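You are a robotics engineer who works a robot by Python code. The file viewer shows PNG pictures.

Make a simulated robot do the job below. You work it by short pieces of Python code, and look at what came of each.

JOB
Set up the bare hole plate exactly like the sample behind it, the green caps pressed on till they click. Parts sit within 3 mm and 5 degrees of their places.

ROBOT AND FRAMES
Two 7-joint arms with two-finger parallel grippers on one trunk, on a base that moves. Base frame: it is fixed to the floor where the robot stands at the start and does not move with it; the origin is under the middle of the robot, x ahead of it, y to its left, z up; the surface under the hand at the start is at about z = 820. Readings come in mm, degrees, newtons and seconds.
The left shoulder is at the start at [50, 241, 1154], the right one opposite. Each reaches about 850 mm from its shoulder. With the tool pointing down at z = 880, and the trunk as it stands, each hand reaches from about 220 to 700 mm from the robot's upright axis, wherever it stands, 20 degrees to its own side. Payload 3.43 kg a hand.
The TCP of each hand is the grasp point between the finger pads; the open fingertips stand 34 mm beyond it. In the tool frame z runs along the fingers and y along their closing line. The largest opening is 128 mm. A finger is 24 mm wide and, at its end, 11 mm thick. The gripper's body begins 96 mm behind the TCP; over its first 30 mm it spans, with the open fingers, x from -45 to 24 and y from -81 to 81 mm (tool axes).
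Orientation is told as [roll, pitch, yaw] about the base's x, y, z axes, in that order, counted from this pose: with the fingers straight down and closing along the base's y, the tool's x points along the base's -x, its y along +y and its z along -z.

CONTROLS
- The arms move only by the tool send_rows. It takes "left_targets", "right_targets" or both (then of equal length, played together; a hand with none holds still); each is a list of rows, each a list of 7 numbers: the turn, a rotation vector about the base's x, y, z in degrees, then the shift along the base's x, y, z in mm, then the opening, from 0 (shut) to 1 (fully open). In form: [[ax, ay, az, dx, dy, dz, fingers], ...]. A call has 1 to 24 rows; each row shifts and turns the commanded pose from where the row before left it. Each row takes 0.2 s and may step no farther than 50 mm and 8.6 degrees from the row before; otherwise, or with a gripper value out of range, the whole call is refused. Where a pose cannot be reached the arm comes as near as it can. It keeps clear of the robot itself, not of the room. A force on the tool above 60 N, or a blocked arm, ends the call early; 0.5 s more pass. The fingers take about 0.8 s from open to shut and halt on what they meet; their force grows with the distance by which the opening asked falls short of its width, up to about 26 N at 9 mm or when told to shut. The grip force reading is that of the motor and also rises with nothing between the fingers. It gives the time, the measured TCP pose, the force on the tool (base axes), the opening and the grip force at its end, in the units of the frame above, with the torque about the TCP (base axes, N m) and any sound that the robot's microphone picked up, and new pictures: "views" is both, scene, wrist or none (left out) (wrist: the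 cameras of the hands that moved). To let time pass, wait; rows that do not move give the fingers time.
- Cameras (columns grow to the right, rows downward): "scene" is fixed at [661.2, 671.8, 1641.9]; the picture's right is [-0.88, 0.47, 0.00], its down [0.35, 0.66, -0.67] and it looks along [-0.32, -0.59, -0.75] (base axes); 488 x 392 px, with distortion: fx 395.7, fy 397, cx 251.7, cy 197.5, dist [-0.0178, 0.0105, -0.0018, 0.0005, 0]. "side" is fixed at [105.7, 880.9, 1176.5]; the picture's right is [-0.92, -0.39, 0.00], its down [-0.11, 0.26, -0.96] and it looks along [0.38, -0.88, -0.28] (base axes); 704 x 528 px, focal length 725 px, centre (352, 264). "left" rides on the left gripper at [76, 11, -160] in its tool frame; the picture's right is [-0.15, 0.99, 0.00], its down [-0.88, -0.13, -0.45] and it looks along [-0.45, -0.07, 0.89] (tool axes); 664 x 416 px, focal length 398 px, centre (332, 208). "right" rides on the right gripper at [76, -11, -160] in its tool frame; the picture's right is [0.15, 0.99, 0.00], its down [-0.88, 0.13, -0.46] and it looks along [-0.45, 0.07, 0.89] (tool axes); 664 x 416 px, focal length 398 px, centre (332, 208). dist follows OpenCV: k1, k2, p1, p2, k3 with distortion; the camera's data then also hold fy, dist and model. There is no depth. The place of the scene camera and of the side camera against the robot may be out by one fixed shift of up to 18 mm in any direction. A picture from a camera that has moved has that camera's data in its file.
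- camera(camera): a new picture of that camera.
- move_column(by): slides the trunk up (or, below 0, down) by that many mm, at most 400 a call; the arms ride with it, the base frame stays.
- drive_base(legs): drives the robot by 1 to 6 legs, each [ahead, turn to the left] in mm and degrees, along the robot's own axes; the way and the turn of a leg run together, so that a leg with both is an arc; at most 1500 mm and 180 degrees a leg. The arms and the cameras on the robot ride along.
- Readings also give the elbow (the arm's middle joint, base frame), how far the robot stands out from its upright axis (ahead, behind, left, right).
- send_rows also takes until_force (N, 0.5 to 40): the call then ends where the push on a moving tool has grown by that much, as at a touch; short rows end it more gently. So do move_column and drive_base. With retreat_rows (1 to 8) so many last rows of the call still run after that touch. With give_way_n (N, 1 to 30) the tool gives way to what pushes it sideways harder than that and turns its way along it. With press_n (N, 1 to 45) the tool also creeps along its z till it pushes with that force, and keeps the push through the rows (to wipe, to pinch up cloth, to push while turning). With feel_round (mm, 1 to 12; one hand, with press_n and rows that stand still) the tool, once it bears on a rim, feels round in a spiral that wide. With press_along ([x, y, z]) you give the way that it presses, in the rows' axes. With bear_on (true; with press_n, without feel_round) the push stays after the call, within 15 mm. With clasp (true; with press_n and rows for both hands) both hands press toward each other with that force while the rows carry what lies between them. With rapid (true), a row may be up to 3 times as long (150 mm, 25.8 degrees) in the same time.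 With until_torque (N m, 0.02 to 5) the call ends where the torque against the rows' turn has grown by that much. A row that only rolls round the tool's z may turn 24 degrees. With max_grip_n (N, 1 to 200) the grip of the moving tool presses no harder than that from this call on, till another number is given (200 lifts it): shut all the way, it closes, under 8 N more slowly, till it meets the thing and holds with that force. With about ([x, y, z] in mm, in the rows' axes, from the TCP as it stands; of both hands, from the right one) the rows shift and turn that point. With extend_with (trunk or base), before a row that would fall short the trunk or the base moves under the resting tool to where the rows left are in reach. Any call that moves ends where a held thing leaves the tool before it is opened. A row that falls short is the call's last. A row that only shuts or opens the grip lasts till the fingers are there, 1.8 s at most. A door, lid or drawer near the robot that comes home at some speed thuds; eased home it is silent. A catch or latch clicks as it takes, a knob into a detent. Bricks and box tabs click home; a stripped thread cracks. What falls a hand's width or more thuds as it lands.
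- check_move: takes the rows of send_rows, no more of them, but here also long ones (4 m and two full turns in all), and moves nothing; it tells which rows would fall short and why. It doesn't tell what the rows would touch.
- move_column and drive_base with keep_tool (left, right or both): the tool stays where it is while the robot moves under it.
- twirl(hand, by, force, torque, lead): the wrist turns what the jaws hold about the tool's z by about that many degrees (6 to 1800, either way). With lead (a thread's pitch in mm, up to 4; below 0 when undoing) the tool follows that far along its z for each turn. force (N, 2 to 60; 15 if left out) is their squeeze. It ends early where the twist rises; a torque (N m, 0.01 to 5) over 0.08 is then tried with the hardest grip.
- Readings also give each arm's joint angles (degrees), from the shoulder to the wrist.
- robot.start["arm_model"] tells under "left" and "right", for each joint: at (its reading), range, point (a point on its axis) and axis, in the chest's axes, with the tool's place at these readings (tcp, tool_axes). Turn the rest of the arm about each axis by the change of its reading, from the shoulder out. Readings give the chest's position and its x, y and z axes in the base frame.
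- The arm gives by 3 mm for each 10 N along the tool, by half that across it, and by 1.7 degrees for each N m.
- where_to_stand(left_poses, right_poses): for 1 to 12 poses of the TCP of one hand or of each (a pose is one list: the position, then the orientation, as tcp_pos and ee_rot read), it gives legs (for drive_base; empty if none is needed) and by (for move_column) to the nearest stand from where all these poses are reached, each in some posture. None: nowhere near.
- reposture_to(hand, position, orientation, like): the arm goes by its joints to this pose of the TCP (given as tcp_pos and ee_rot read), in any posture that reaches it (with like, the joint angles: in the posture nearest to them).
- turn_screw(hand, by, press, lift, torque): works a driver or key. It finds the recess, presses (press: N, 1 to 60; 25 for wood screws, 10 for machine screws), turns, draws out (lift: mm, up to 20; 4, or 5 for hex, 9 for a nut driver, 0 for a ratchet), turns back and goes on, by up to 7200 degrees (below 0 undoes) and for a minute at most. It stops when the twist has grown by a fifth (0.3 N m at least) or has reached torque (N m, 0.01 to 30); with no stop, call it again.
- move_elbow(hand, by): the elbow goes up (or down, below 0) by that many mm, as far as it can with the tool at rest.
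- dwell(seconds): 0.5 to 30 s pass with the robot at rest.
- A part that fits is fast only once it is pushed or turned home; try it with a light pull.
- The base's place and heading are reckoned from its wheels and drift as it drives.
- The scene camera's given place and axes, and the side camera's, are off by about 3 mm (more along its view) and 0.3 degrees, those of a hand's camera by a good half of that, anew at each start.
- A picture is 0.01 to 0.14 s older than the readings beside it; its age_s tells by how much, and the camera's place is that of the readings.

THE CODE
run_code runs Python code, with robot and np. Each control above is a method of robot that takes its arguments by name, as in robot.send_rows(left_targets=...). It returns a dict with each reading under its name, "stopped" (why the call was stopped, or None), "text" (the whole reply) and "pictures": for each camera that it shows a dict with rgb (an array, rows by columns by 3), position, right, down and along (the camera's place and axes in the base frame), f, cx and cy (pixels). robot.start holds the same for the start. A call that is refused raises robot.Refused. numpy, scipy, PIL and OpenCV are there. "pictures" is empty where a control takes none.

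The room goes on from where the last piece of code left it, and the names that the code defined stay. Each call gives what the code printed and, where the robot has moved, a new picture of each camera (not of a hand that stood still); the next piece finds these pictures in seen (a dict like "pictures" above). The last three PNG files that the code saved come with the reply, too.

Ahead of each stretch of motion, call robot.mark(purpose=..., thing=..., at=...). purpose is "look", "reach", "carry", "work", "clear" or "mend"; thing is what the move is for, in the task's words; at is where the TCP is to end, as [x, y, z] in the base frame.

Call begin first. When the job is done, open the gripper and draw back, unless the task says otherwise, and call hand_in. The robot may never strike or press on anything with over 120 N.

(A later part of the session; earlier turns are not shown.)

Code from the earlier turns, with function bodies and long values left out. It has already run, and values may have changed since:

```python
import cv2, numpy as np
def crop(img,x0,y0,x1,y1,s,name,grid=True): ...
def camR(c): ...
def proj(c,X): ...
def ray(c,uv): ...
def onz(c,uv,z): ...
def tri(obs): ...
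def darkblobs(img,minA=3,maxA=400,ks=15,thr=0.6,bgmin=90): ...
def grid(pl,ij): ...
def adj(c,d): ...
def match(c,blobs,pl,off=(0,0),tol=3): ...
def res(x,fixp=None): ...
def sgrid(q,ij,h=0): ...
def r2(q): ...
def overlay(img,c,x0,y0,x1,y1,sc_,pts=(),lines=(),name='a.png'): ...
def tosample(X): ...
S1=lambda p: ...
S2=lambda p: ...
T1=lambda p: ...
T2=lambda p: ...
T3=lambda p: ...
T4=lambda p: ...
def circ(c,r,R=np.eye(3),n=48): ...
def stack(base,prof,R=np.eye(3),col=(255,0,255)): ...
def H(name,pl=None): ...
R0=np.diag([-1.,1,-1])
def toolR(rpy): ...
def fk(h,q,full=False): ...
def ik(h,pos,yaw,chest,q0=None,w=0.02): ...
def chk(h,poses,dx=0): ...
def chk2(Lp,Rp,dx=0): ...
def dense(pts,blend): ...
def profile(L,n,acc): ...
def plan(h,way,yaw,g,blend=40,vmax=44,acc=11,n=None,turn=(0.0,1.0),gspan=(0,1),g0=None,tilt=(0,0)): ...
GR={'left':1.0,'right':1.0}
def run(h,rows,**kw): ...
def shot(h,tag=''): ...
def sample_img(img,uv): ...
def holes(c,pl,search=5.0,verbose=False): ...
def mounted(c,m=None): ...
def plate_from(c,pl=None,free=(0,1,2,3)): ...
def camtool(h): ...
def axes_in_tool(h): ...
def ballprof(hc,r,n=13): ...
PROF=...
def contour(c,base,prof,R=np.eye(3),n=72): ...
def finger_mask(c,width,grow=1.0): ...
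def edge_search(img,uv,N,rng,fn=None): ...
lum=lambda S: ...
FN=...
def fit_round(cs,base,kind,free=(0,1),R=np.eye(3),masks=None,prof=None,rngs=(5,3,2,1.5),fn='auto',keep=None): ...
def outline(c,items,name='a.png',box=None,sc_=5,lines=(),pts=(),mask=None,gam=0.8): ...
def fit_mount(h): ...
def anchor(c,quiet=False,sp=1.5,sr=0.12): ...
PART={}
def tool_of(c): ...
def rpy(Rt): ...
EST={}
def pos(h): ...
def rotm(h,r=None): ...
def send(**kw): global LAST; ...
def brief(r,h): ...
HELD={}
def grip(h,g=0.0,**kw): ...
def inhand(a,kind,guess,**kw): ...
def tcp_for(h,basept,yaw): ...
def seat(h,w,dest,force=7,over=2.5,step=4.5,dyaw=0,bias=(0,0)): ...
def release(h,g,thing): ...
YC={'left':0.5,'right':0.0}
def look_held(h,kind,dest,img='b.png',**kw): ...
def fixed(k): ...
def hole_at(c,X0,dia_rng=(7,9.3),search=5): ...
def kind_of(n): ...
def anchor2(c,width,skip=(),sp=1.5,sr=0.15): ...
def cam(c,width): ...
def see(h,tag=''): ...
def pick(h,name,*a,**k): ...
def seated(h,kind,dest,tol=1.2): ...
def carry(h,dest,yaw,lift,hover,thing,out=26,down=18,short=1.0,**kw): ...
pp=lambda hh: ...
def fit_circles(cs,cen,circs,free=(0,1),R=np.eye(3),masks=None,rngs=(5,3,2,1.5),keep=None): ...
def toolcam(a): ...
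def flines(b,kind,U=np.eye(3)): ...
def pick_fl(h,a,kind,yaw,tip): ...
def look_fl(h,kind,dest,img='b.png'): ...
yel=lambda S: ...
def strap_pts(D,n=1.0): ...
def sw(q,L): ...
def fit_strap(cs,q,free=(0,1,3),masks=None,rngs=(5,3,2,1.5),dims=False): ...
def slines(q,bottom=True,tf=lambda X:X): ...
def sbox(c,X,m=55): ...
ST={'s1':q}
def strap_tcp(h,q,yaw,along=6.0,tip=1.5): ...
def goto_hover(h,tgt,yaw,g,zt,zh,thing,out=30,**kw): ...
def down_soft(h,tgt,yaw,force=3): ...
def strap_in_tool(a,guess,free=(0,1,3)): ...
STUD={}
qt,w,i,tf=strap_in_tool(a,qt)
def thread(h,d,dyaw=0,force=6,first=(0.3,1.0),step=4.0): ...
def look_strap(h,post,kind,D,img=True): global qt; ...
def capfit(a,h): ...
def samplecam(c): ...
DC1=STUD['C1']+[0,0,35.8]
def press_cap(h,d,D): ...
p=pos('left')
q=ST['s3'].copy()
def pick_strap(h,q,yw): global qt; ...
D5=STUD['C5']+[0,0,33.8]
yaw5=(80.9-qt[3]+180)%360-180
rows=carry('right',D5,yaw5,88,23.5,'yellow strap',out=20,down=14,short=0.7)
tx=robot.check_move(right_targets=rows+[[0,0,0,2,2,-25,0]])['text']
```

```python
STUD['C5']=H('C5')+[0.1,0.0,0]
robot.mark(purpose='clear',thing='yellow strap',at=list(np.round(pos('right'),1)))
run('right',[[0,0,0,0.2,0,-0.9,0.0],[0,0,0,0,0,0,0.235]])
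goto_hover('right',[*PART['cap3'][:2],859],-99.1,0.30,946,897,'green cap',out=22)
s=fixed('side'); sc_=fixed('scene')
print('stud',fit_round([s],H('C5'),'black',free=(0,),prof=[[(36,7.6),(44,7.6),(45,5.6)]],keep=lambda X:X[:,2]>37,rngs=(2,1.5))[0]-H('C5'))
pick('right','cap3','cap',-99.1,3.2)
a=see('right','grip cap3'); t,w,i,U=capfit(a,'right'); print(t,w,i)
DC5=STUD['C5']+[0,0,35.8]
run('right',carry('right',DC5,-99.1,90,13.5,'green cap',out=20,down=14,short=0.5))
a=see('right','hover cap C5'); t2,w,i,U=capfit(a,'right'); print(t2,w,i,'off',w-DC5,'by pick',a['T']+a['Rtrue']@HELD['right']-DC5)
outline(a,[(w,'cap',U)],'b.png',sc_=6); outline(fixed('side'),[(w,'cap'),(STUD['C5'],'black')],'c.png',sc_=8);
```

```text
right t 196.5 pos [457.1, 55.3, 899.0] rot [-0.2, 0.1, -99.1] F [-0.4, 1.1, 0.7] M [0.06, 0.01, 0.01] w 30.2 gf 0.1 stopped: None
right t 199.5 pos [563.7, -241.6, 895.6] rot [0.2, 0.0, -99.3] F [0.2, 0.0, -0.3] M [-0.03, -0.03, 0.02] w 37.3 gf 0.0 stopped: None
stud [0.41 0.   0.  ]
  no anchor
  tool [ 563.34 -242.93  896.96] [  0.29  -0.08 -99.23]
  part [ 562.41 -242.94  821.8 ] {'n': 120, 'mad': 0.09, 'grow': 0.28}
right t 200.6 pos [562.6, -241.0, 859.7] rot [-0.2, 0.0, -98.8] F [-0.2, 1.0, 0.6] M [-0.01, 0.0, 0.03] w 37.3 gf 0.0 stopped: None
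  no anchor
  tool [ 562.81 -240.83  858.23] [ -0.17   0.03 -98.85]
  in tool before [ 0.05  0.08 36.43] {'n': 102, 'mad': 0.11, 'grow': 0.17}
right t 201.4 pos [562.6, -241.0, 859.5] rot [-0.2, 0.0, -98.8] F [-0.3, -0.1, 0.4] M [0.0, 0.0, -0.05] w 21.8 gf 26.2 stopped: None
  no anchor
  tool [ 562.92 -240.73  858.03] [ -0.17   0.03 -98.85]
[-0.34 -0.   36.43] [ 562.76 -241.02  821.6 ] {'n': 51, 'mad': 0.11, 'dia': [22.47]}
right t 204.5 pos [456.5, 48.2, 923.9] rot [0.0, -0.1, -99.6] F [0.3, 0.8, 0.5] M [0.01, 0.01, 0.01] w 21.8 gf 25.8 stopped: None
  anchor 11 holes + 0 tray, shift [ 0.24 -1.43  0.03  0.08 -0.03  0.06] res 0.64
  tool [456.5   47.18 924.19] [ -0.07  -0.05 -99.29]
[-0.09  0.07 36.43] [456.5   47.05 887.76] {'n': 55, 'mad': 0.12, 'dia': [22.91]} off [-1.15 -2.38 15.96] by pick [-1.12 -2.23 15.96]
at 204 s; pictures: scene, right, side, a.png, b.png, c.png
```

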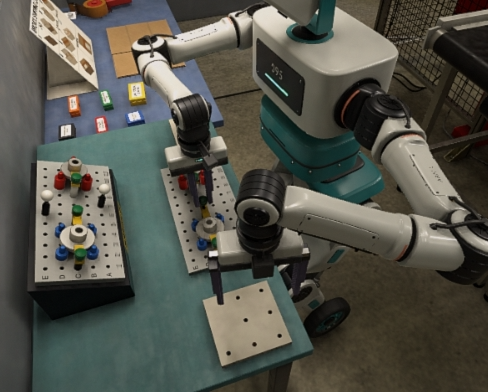

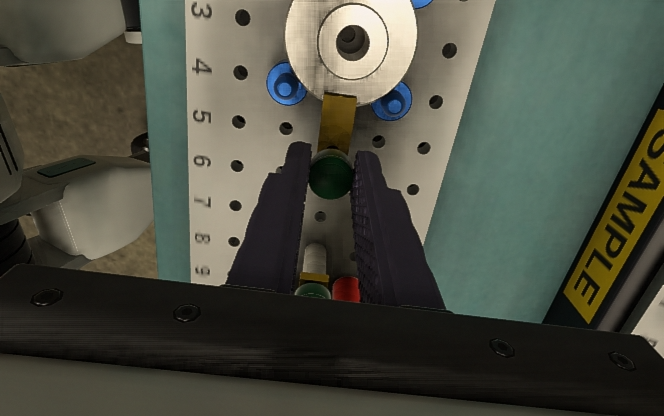

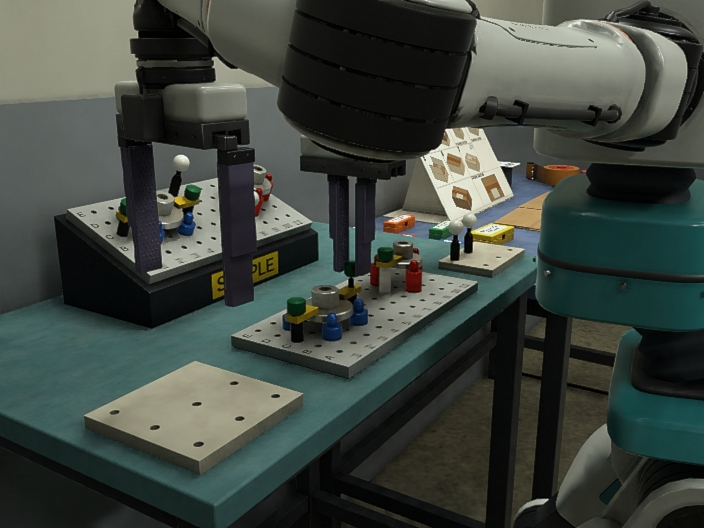

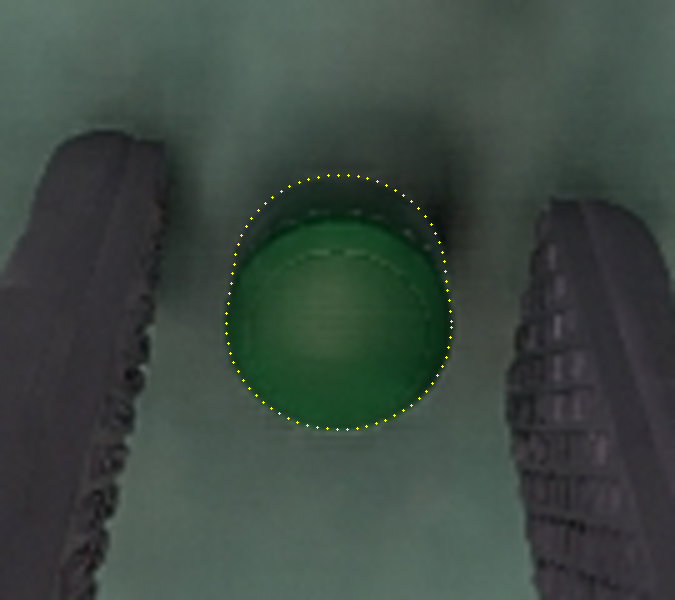

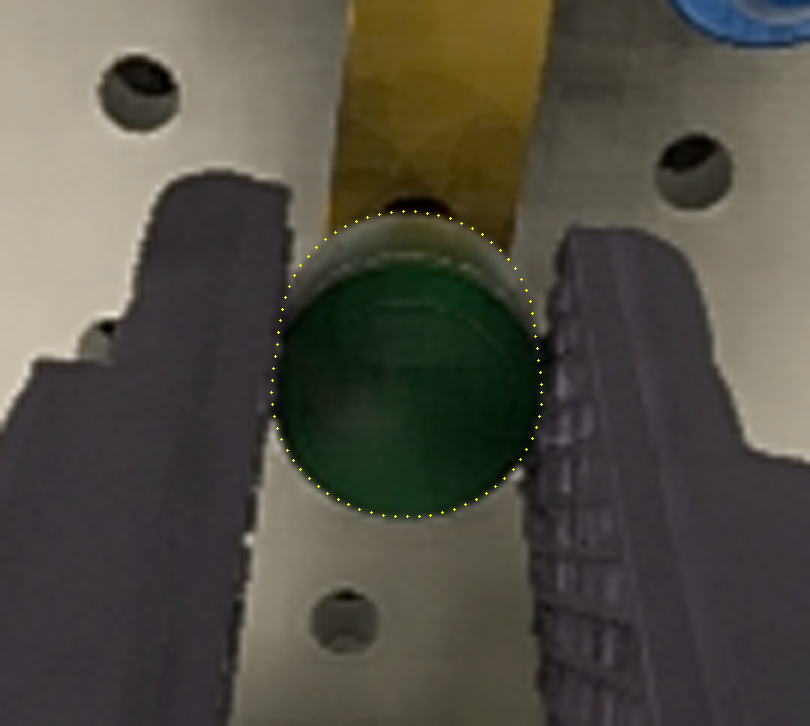

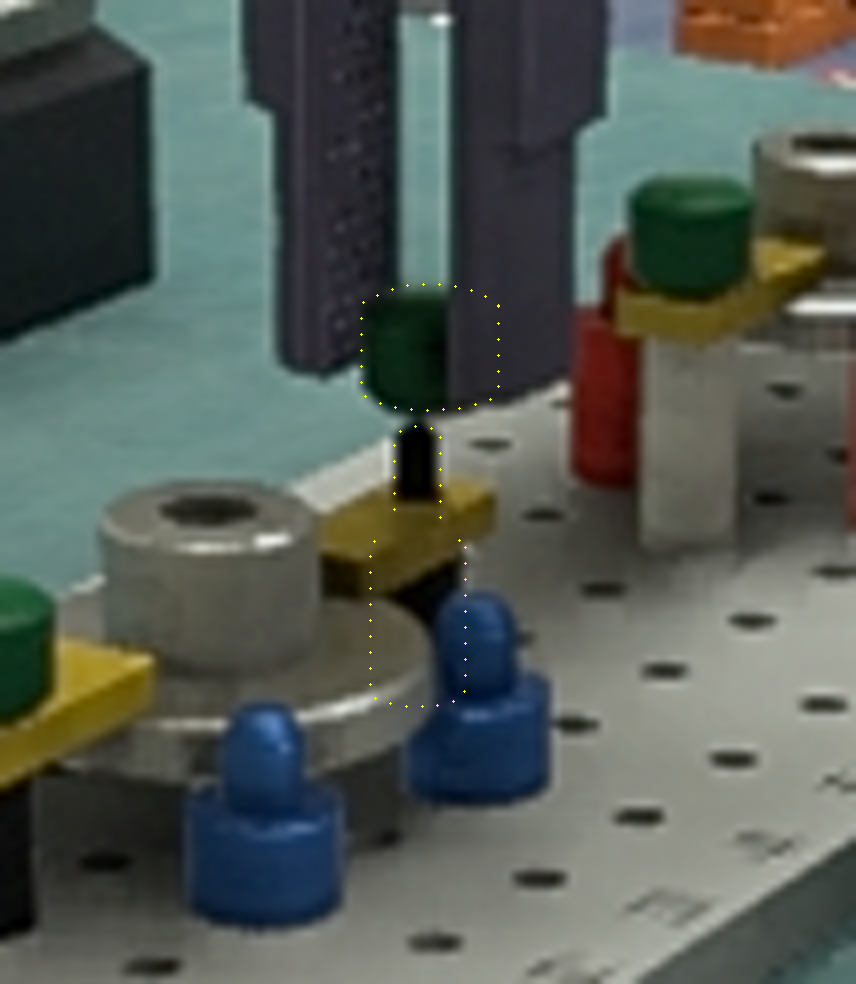

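```python
r=press_cap('right',np.array([0.9,2.5,-15.2]),DC5)
```

```text
right t 207.0 pos [457.5, 49.9, 910.0] rot [0.1, 0.2, -99.3] F [-0.6, -0.8, 13.5] M [-0.1, 0.07, -0.01] w 21.8 gf 26.0 stopped: None
    heard: snap
  anchor 9 holes + 0 tray, shift [-0.22 -1.75  0.04  0.07  0.01  0.  ] res 0.36
  tool [457.6   49.76 909.25] [  0.06   0.15 -99.3 ]
  cap off [0.09 0.36 1.02] [-0.05  0.08 36.43] {'n': 52, 'mad': 0.14, 'dia': [22.99]}
at 207 s; pictures: scene, right, side, c.png
```

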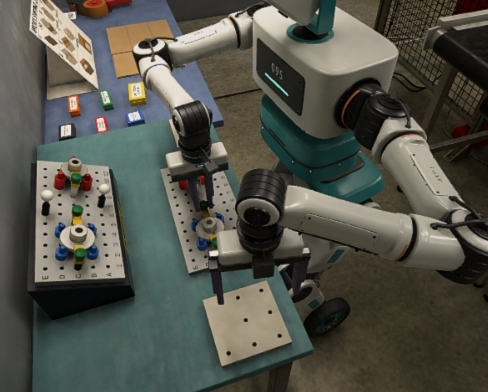

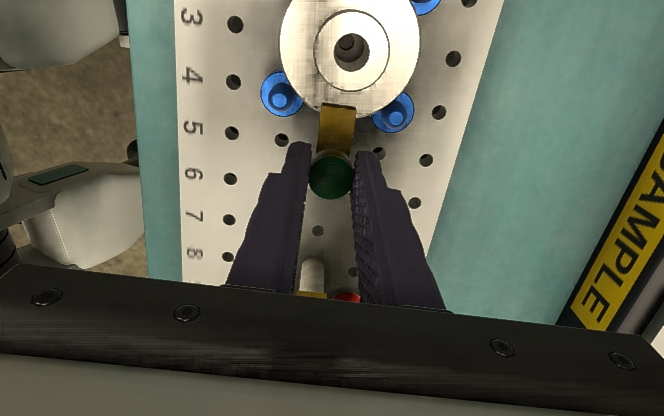

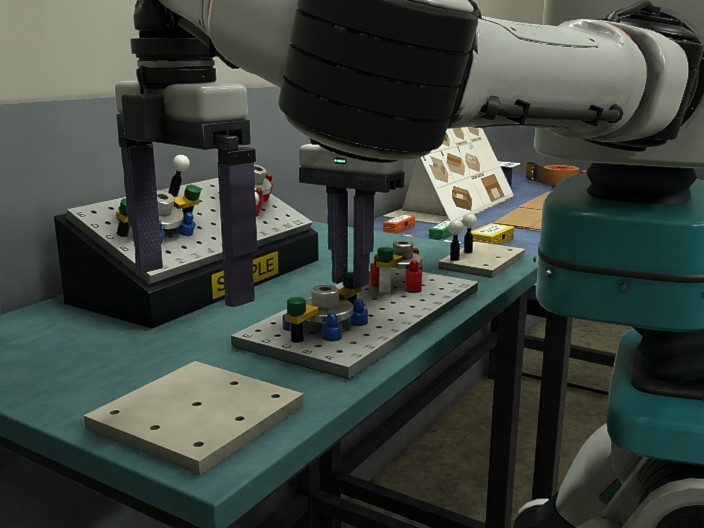

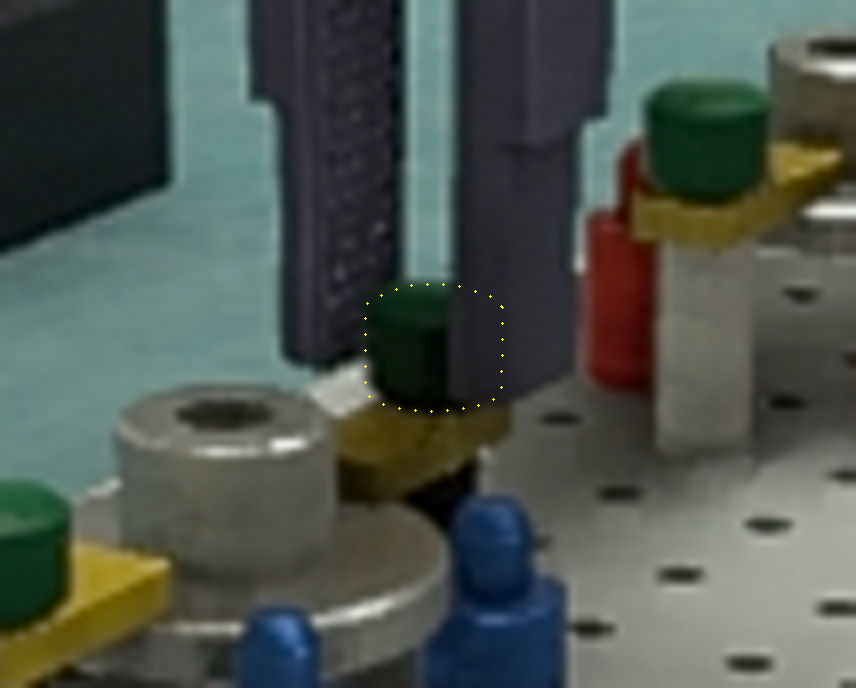

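```python
robot.mark(purpose='clear',thing='green cap',at=list(np.round(pos('right'),1)))
run('right',[[0,0,0,0,0,4.2,0.0],[0,0,0,0,0,0,0.28]])
EST['right']=(EST['right'][0]-[0,0,5],EST['right'][1])
goto_hover('right',[*PART['ball1'][:2],905],-99.1,0.33,954,954,'ball pin',out=22)
a=see('right','hover ball1'); b,i=fit_round(a,PART['ball1'],'ball',masks=[a['mask']]); print(b,i)
outline(a,[(b,'ball')],'a.png',sc_=7);
```

```text
right t 208.3 pos [457.5, 50.9, 906.5] rot [0.1, 0.2, -99.3] F [-0.7, 0.4, -0.7] M [0.03, -0.01, 0.0] w 36.1 gf 0.1 stopped: None
right t 211.1 pos [399.9, -250.7, 952.7] rot [-0.2, -0.2, -99.3] F [-0.5, 0.5, 0.1] M [0.01, 0.01, 0.0] w 42.1 gf 0.1 stopped: None
  no anchor
  tool [ 399.77 -250.86  952.79] [ -0.16  -0.16 -99.29]
[ 399.97 -249.65  834.1 ] {'n': 139, 'mad': 0.26, 'grow': 0.46}
at 211 s; pictures: scene, right, side, a.png
```

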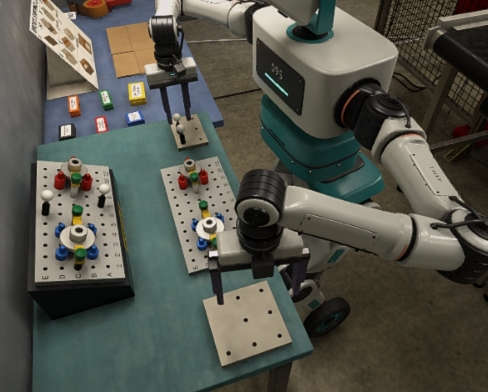

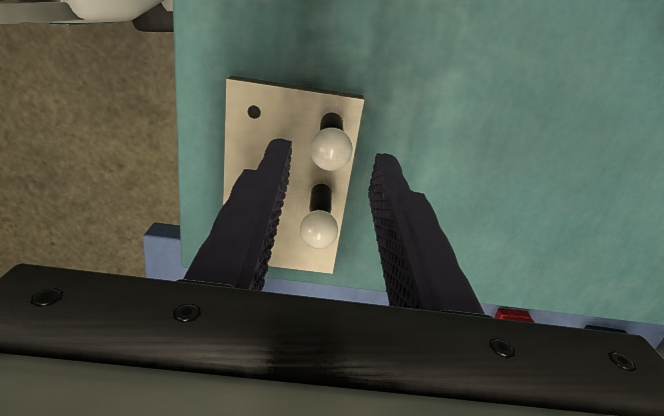

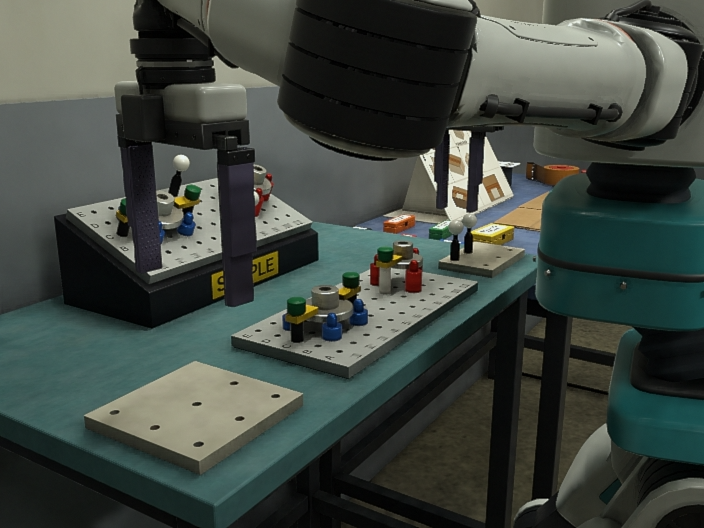

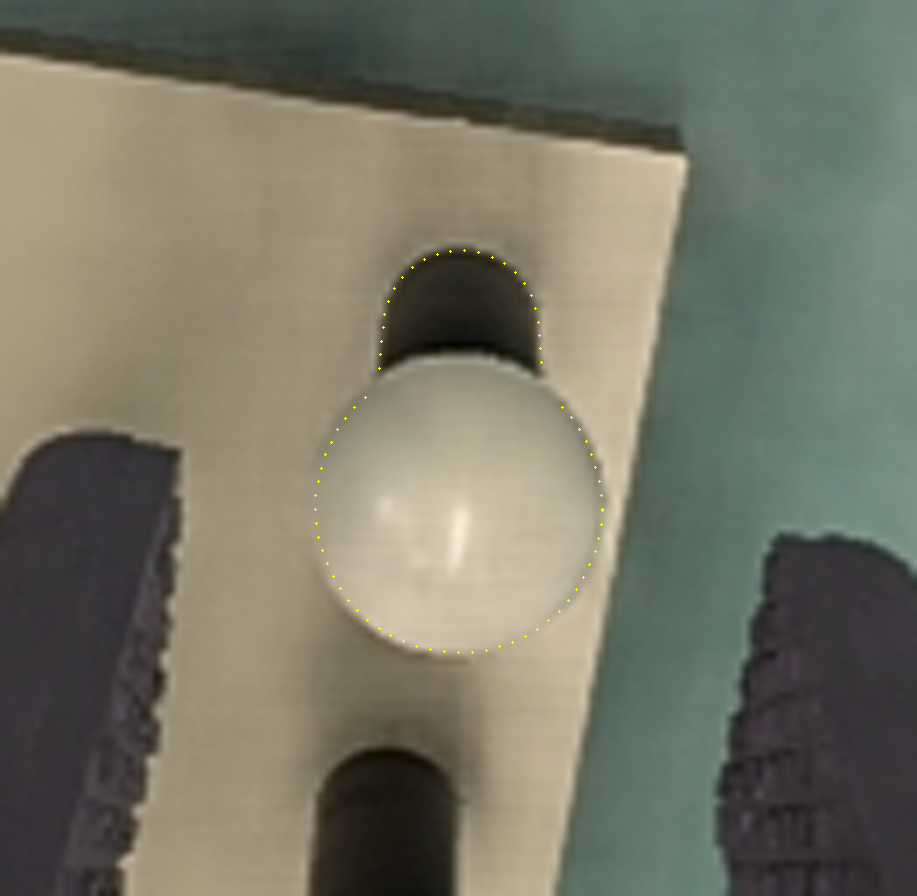

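```python
PROF['ball']=[[(0,15.9),(28,15.9),(34,7.4)],[(34,7.4),(46,7.4)],ballprof(56,12.45)]
def look_ball(h,dest,img=True):
    a=see(h,'ball'); c,T,U=toolcam(a); g=R0@HELD[h]
    bb,i1=fit_round(c,g,'ball',masks=[a['mask']],prof=[PROF['ball'][2]],rngs=(4,3,2,1.5),fn=None)
    bs,i2=fit_round(c,g,'ball',masks=None,keep=lambda X:X[:,2]<14,rngs=(5,3,2,1.5),fn=FN['black'])
    tilt=(bs-bb)/49.0; bs=bb+tilt*56; tip=T+U@(bs+tilt*12)
    print('  ball',R0@bb,i1,'stem',R0@bs,i2,'tilt deg',np.degrees((U@tilt)[:2]),'pin off',tip-dest)
    if img:
        outline(a,[(T+U@bs,'ball',U)],'b.png',sc_=6,pts=[dest]); outline(fixed('side'),[(T+U@bs,[[(-12,5),(-10,7),(0,7)],[(0,16),(28,16)]])],'c.png',sc_=9,pts=[dest])
    return a,tip,T+U@bs
pick('right','ball1','ball',-99.1,39)
rows=carry('right',H('E6'),-99.1,88,17,'ball pin',out=24,down=18,short=0.7)
tx=robot.check_move(right_targets=rows+[[0,0,0,2,2,-20,0]])['text']; assert tx.startswith('every'),tx
run('right',rows)
a,w,wb=look_ball('right',H('E6'))
```

```text
anchor 0 holes + 3 tray, shift [-0.32 -0.55  0.17 -0.02  0.03  0.02] res 0.44
  tool [ 399.4  -251.47  952.99] [ -0.19  -0.19 -99.27]
  part [ 399.44 -250.12  834.1 ] {'n': 133, 'mad': 0.1, 'grow': -0.05}
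right t 212.3 pos [399.8, -248.6, 907.3] rot [-0.2, -0.3, -98.8] F [-0.3, 0.0, 0.0] M [-0.01, -0.02, 0.03] w 42.1 gf 0.1 stopped: None
  anchor 0 holes + 3 tray, shift [ 0.76 -1.06 -0.82  0.02 -0.01  0.03] res 0.92
  tool [ 399.05 -249.35  906.87] [ -0.1  -0.3 -98.7]
  in tool before [-0.23  0.52 72.77] {'n': 192, 'mad': 0.11, 'grow': -0.13}
right t 213.3 pos [399.7, -248.6, 907.4] rot [0.0, 0.2, -98.7] F [0.0, 0.1, 0.4] M [0.0, 0.02, 0.0] w 23.9 gf 25.7 stopped: None
right t 216.4 pos [513.0, 11.8, 925.0] rot [0.3, 0.0, -99.3] F [-0.5, 0.2, -1.3] M [-0.03, 0.0, 0.02] w 23.9 gf 25.8 stopped: None
  anchor 17 holes + 0 tray, shift [ 0.51 -0.92  0.39  0.07 -0.06  0.01] res 0.82
  tool [512.25  10.36 925.21] [  0.31   0.11 -99.25]
  ball [-0.46  0.14 72.77] {'n': 89, 'mad': 0.15, 'grow': 0.21} stem [-0.46  0.71 72.77] {'n': 46, 'mad': 0.11, 'grow': -0.62} tilt deg [ 0.58 -0.1 ] pin off [ 1.36 -0.47 16.44]
at 216 s; pictures: scene, right, side, a.png, b.png, c.png
```

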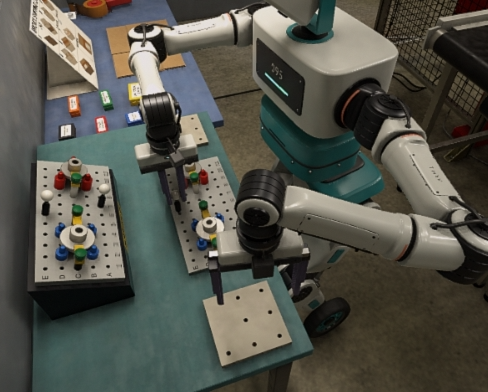

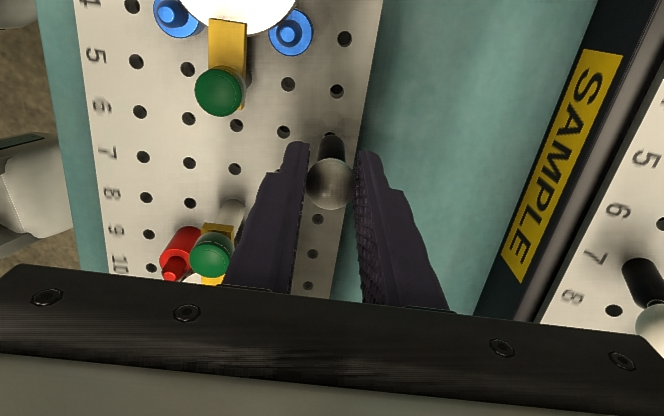

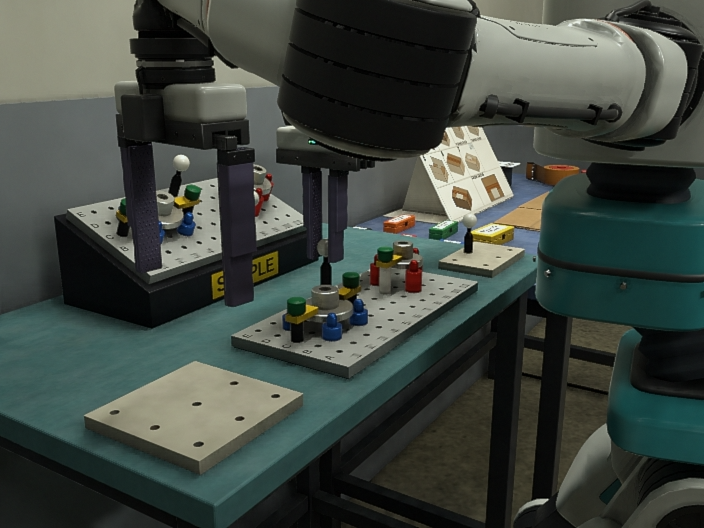

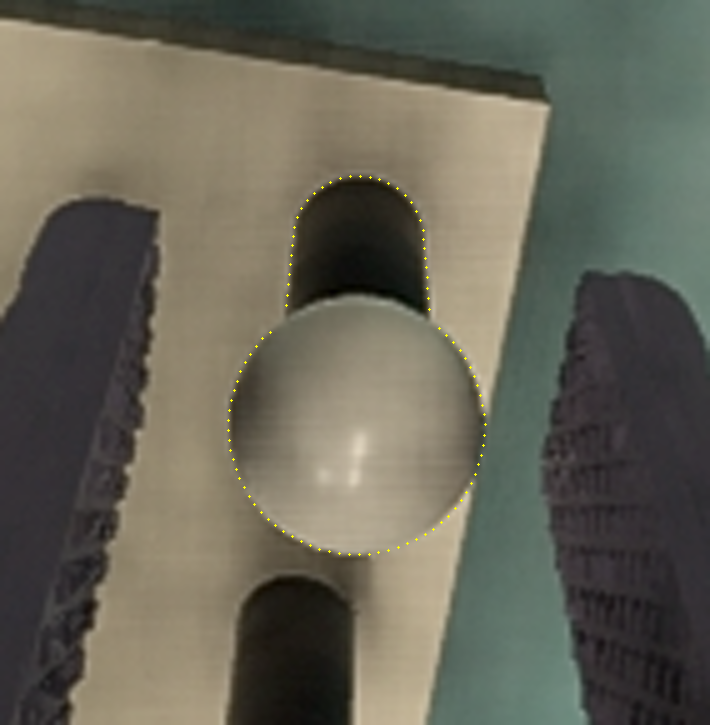

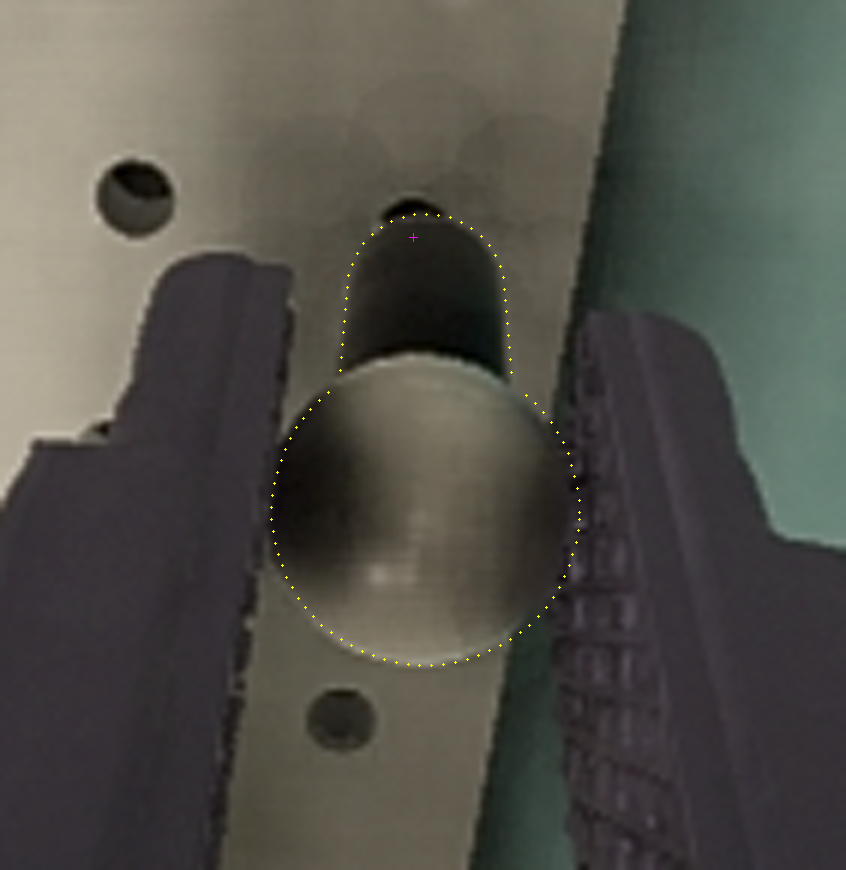

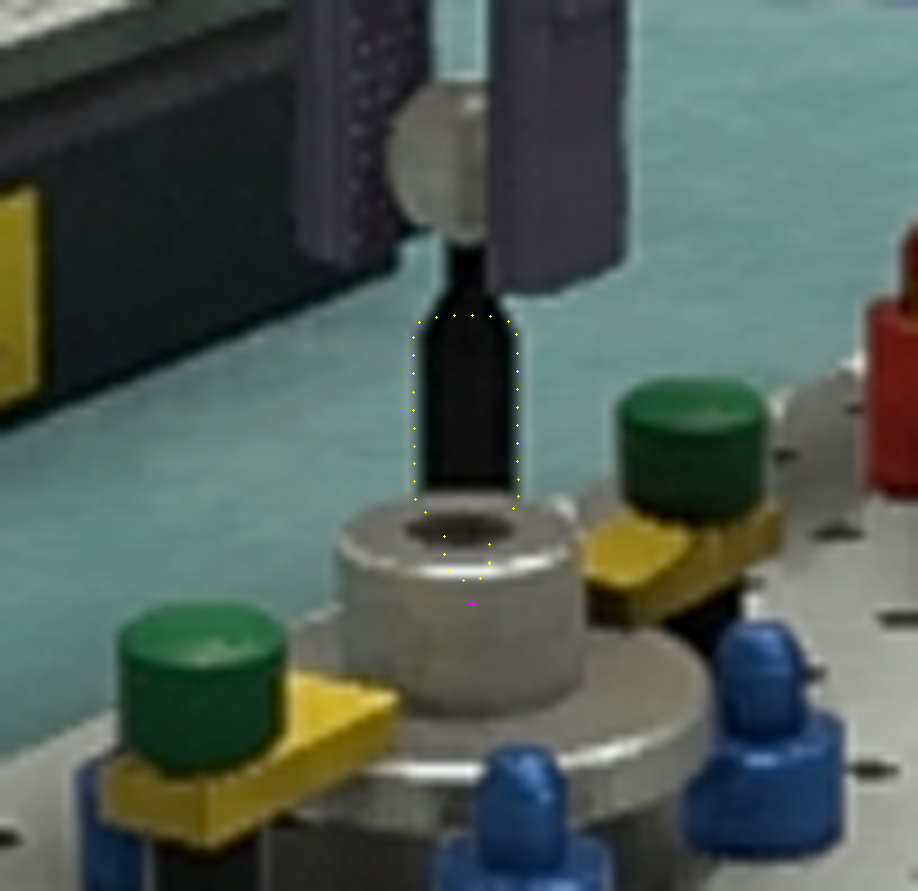

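```python
w2=w.copy(); seat('right',w2,H('E6'),bias=(0.6,-0.05),force=6,over=2.0,step=4.0)
a,w,wb=look_ball('right',H('E6'))
```

```text
correct [ -0.76   0.42 -16.44] dyaw 0
right t 217.7 pos [510.9, 11.3, 909.3] rot [0.3, 0.0, -99.3] F [-0.7, -0.4, 3.9] M [0.0, 0.08, -0.01] w 23.9 gf 25.8 stopped: None
  anchor 14 holes + 0 tray, shift [-0.98 -0.86  0.63  0.05 -0.    0.06] res 1.06
  tool [511.45  10.86 909.37] [  0.32   0.09 -99.21]
  ball [-0.46  0.11 72.77] {'n': 86, 'mad': 0.12, 'grow': 0.21} stem [-0.17  0.47 72.77] {'n': 46, 'mad': 0.1, 'grow': -0.85} tilt deg [0.41 0.24] pin off [0.34 0.41 0.61]
at 218 s; pictures: scene, right, side, b.png, c.png
```

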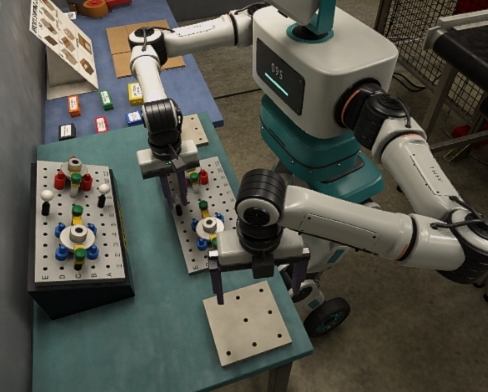

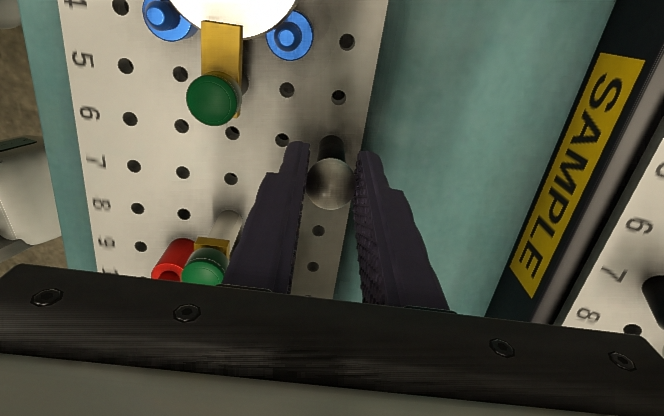

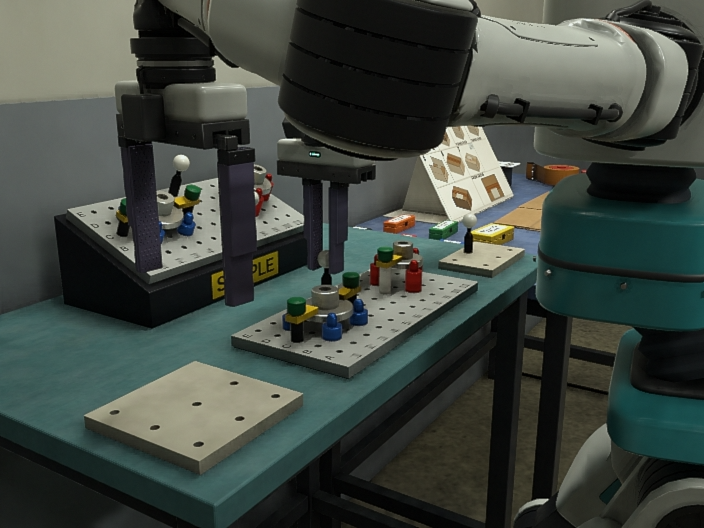

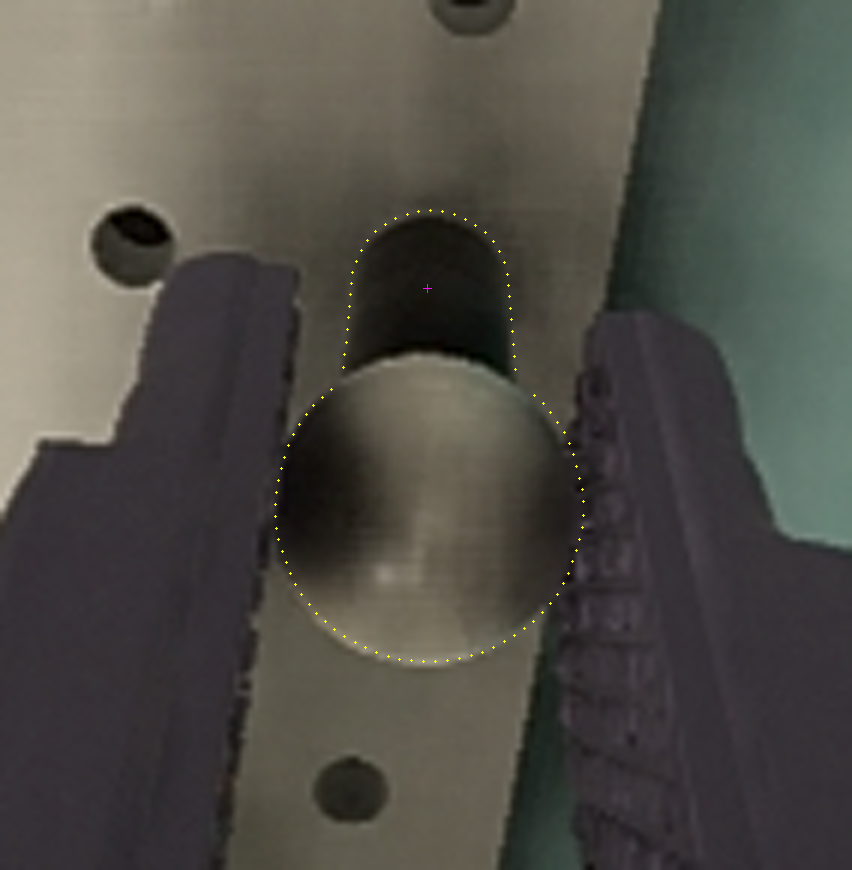

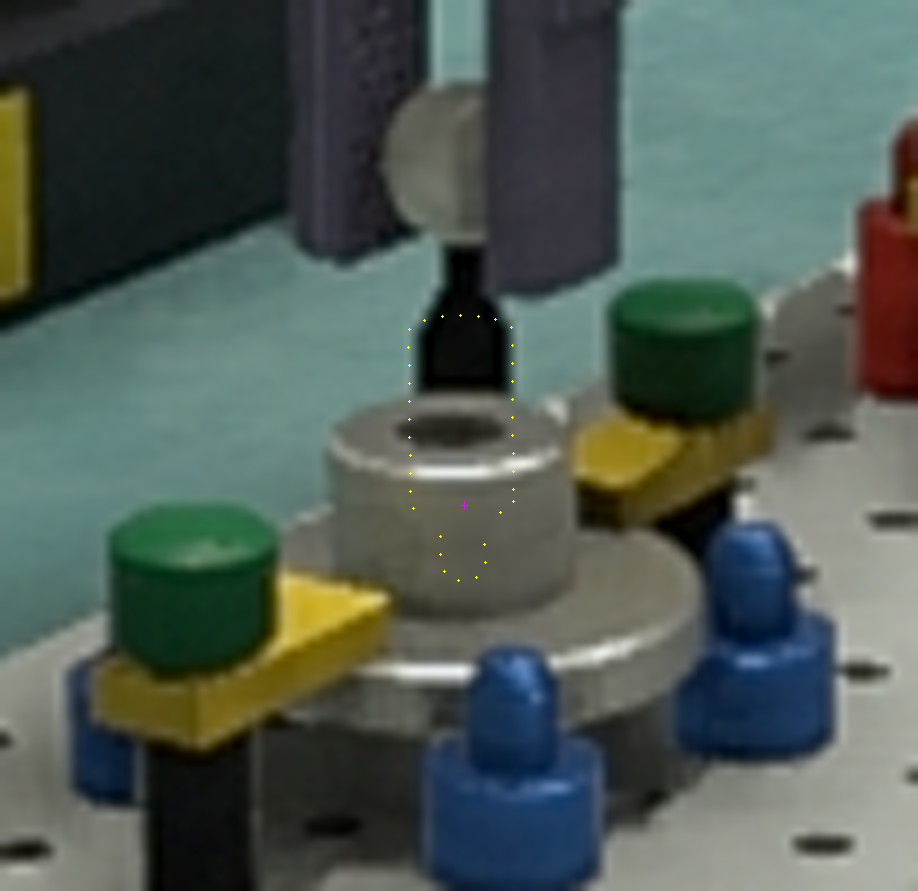

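```python
release('right',0.33,'ball pin')
goto_hover('right',[*PART['ball2'][:2],907],-99.1,0.33,960,953,'ball pin',out=35)
pick('right','ball2','ball',-99.1,39)
rows=carry('right',H('A7'),-99.1,76,17,'ball pin',out=24,down=18,short=0.7)
tx=robot.check_move(right_targets=rows+[[0,0,0,-2,2,-20,0]])['text']; assert tx.startswith('every'),tx
run('right',rows)
a,w,wb=look_ball('right',H('A7'))
```

```text
right t 218.9 pos [511.0, 11.3, 909.3] rot [0.2, 0.0, -99.3] F [0.4, 1.8, -0.3] M [-0.04, 0.0, 0.0] w 41.5 gf 0.0 stopped: None
right t 222.0 pos [389.6, -302.9, 951.5] rot [-0.1, 0.2, -99.2] F [-0.6, 0.0, 0.8] M [-0.03, 0.0, 0.04] w 41.5 gf 0.0 stopped: None
  anchor 0 holes + 3 tray, shift [ 0.24 -1.34  1.39 -0.07  0.    0.04] res 0.41
  tool [ 390.25 -303.49  951.78] [  0.03   0.16 -99.24]
  part [ 390.97 -304.48  834.1 ] {'n': 140, 'mad': 0.27, 'grow': -0.45}
right t 223.6 pos [389.4, -304.9, 905.3] rot [-0.1, 0.2, -99.3] F [0.3, 0.0, 0.7] M [-0.02, -0.01, 0.01] w 41.5 gf 0.1 stopped: None
  anchor 0 holes + 4 tray, shift [ 0.4  -0.54 -0.61 -0.01  0.01  0.01] res 0.95
  tool [ 390.69 -305.46  905.82] [ -0.13   0.04 -99.18]
  in tool before [ 0.94  0.02 71.72] {'n': 191, 'mad': 0.11, 'grow': -0.08}
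right t 224.5 pos [389.5, -304.9, 905.5] rot [-0.1, 0.1, -98.9] F [-1.0, -0.2, -0.1] M [-0.02, 0.03, -0.01] w 23.8 gf 26.4 stopped: None
right t 227.4 pos [388.4, -1.5, 923.9] rot [-0.1, 0.1, -98.9] F [-0.3, -0.4, -1.0] M [0.0, -0.01, -0.04] w 23.8 gf 25.3 stopped: None
  anchor 16 holes + 0 tray, shift [-0.73 -0.71  0.69 -0.05  0.07  0.05] res 0.79
  tool [388.6   -1.56 923.53] [ -0.11   0.11 -98.85]
  ball [ 2.67  0.02 71.72] {'n': 84, 'mad': 0.16, 'grow': -0.3} stem [ 2.04 -0.46 71.72] {'n': 55, 'mad': 0.1, 'grow': -0.38} tilt deg [-0.59 -0.57] pin off [-0.59  0.89 15.82]
at 227 s; pictures: scene, right, side, a.png, b.png, c.png
```

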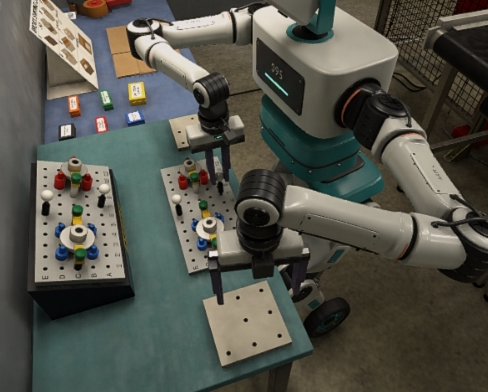

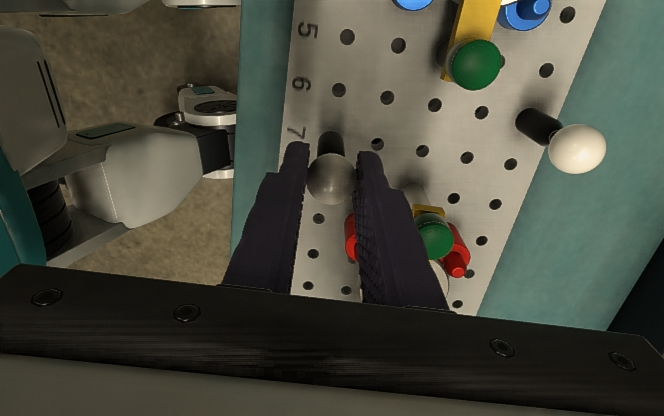

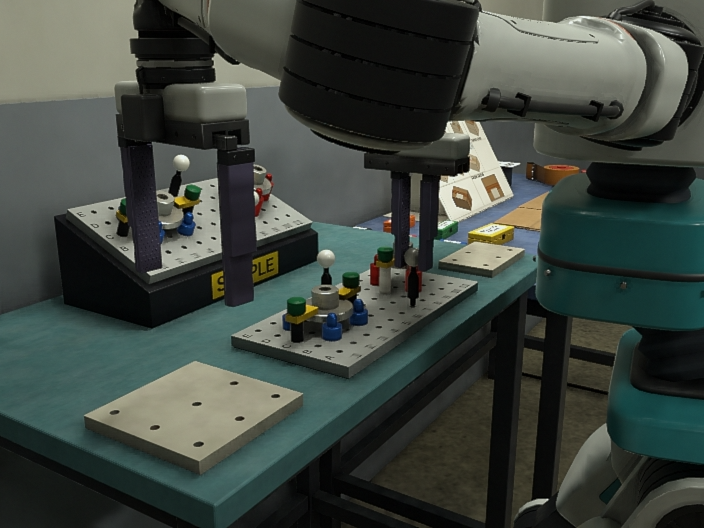

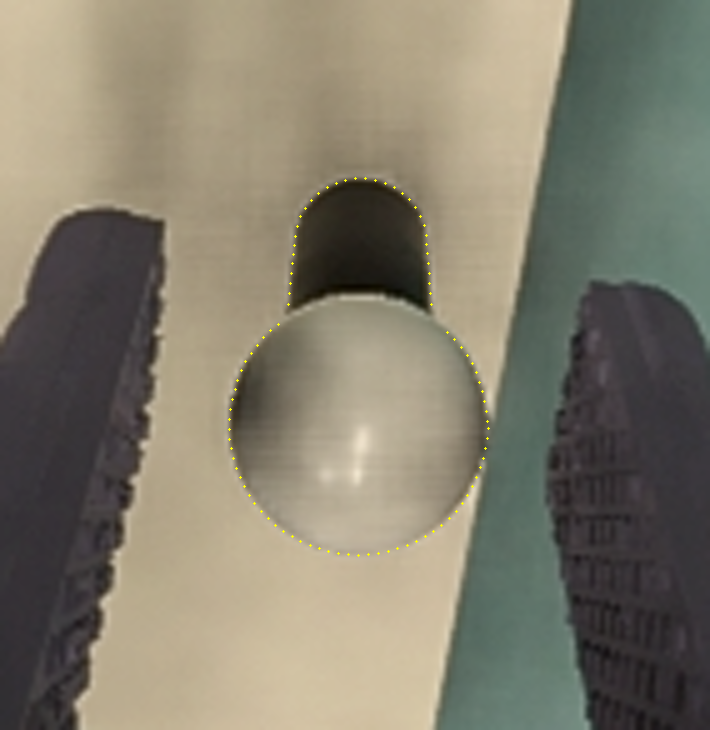

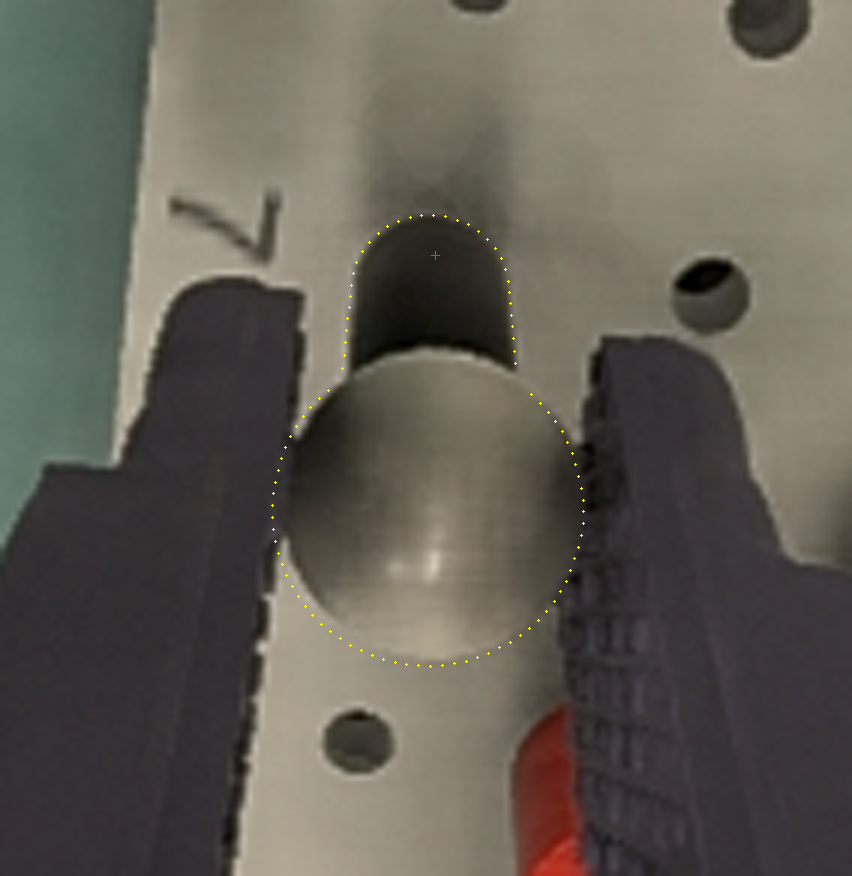

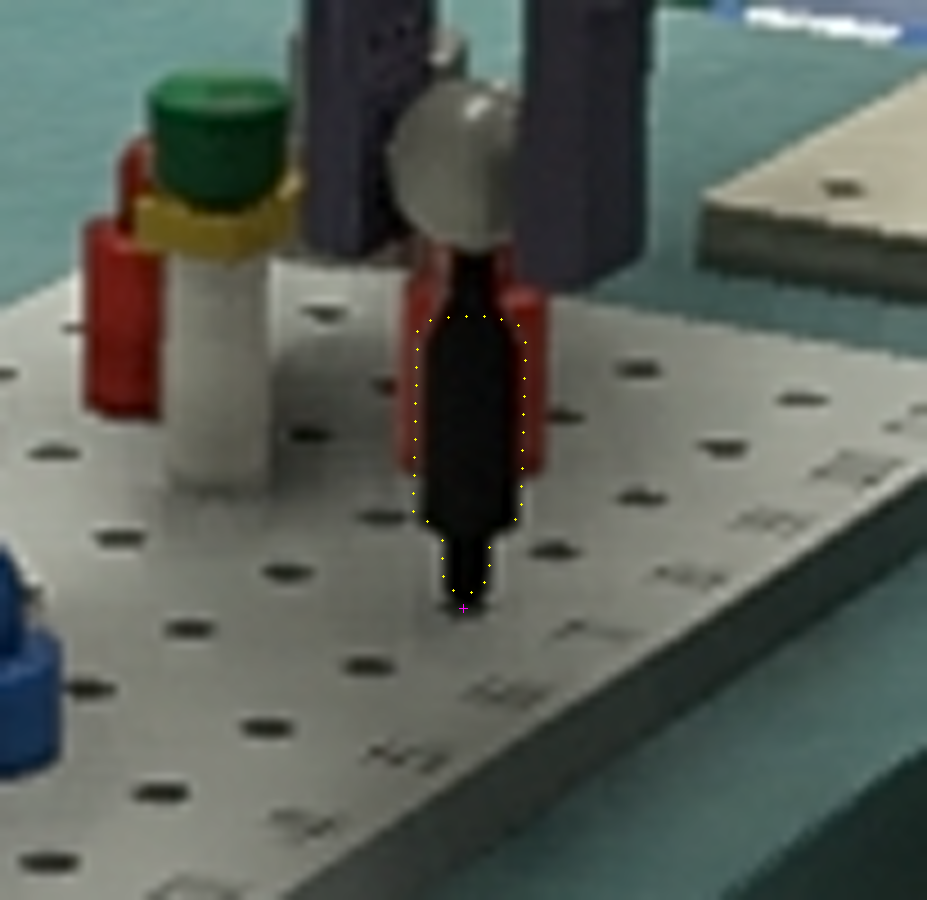

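```python
s=fixed('side')
bb,i=fit_round([a,s],wb,'ball',free=(0,1,2),masks=[a['mask'],None],prof=[PROF['ball'][2]],rngs=(3,2,1.5),fn=None); print('ball',bb-H('A7'),i)
stem=[[(0,15.3),(28,15.3)]]
bs,i=fit_round([a,s],wb,'ball',free=(0,1,2),prof=stem,keep=lambda X:X[:,2]<9,rngs=(3,2,1.5),fn=FN['black']); print('stem',bs-H('A7'),i)
for z in (bb[2],bb[2]-0.5):
    print(fit_round([a],[*wb[:2],z],'ball',keep=lambda X:X[:,2]<14,rngs=(3,2,1.5),fn=FN['black'])[0]-H('A7'))
outline(s,[(bb,'ball')],'c.png',sc_=10,pts=[H('A7')]);
```

```text
ball [ 0.16  0.46 13.47] {'n': 120, 'mad': 0.16, 'grow': 0.03}
stem [-0.43  0.57 13.94] {'n': 69, 'mad': 0.1, 'grow': 0.08}
[-0.4   0.32 13.47]
[-0.41  0.16 12.97]
at 227 s; pictures: c.png
```

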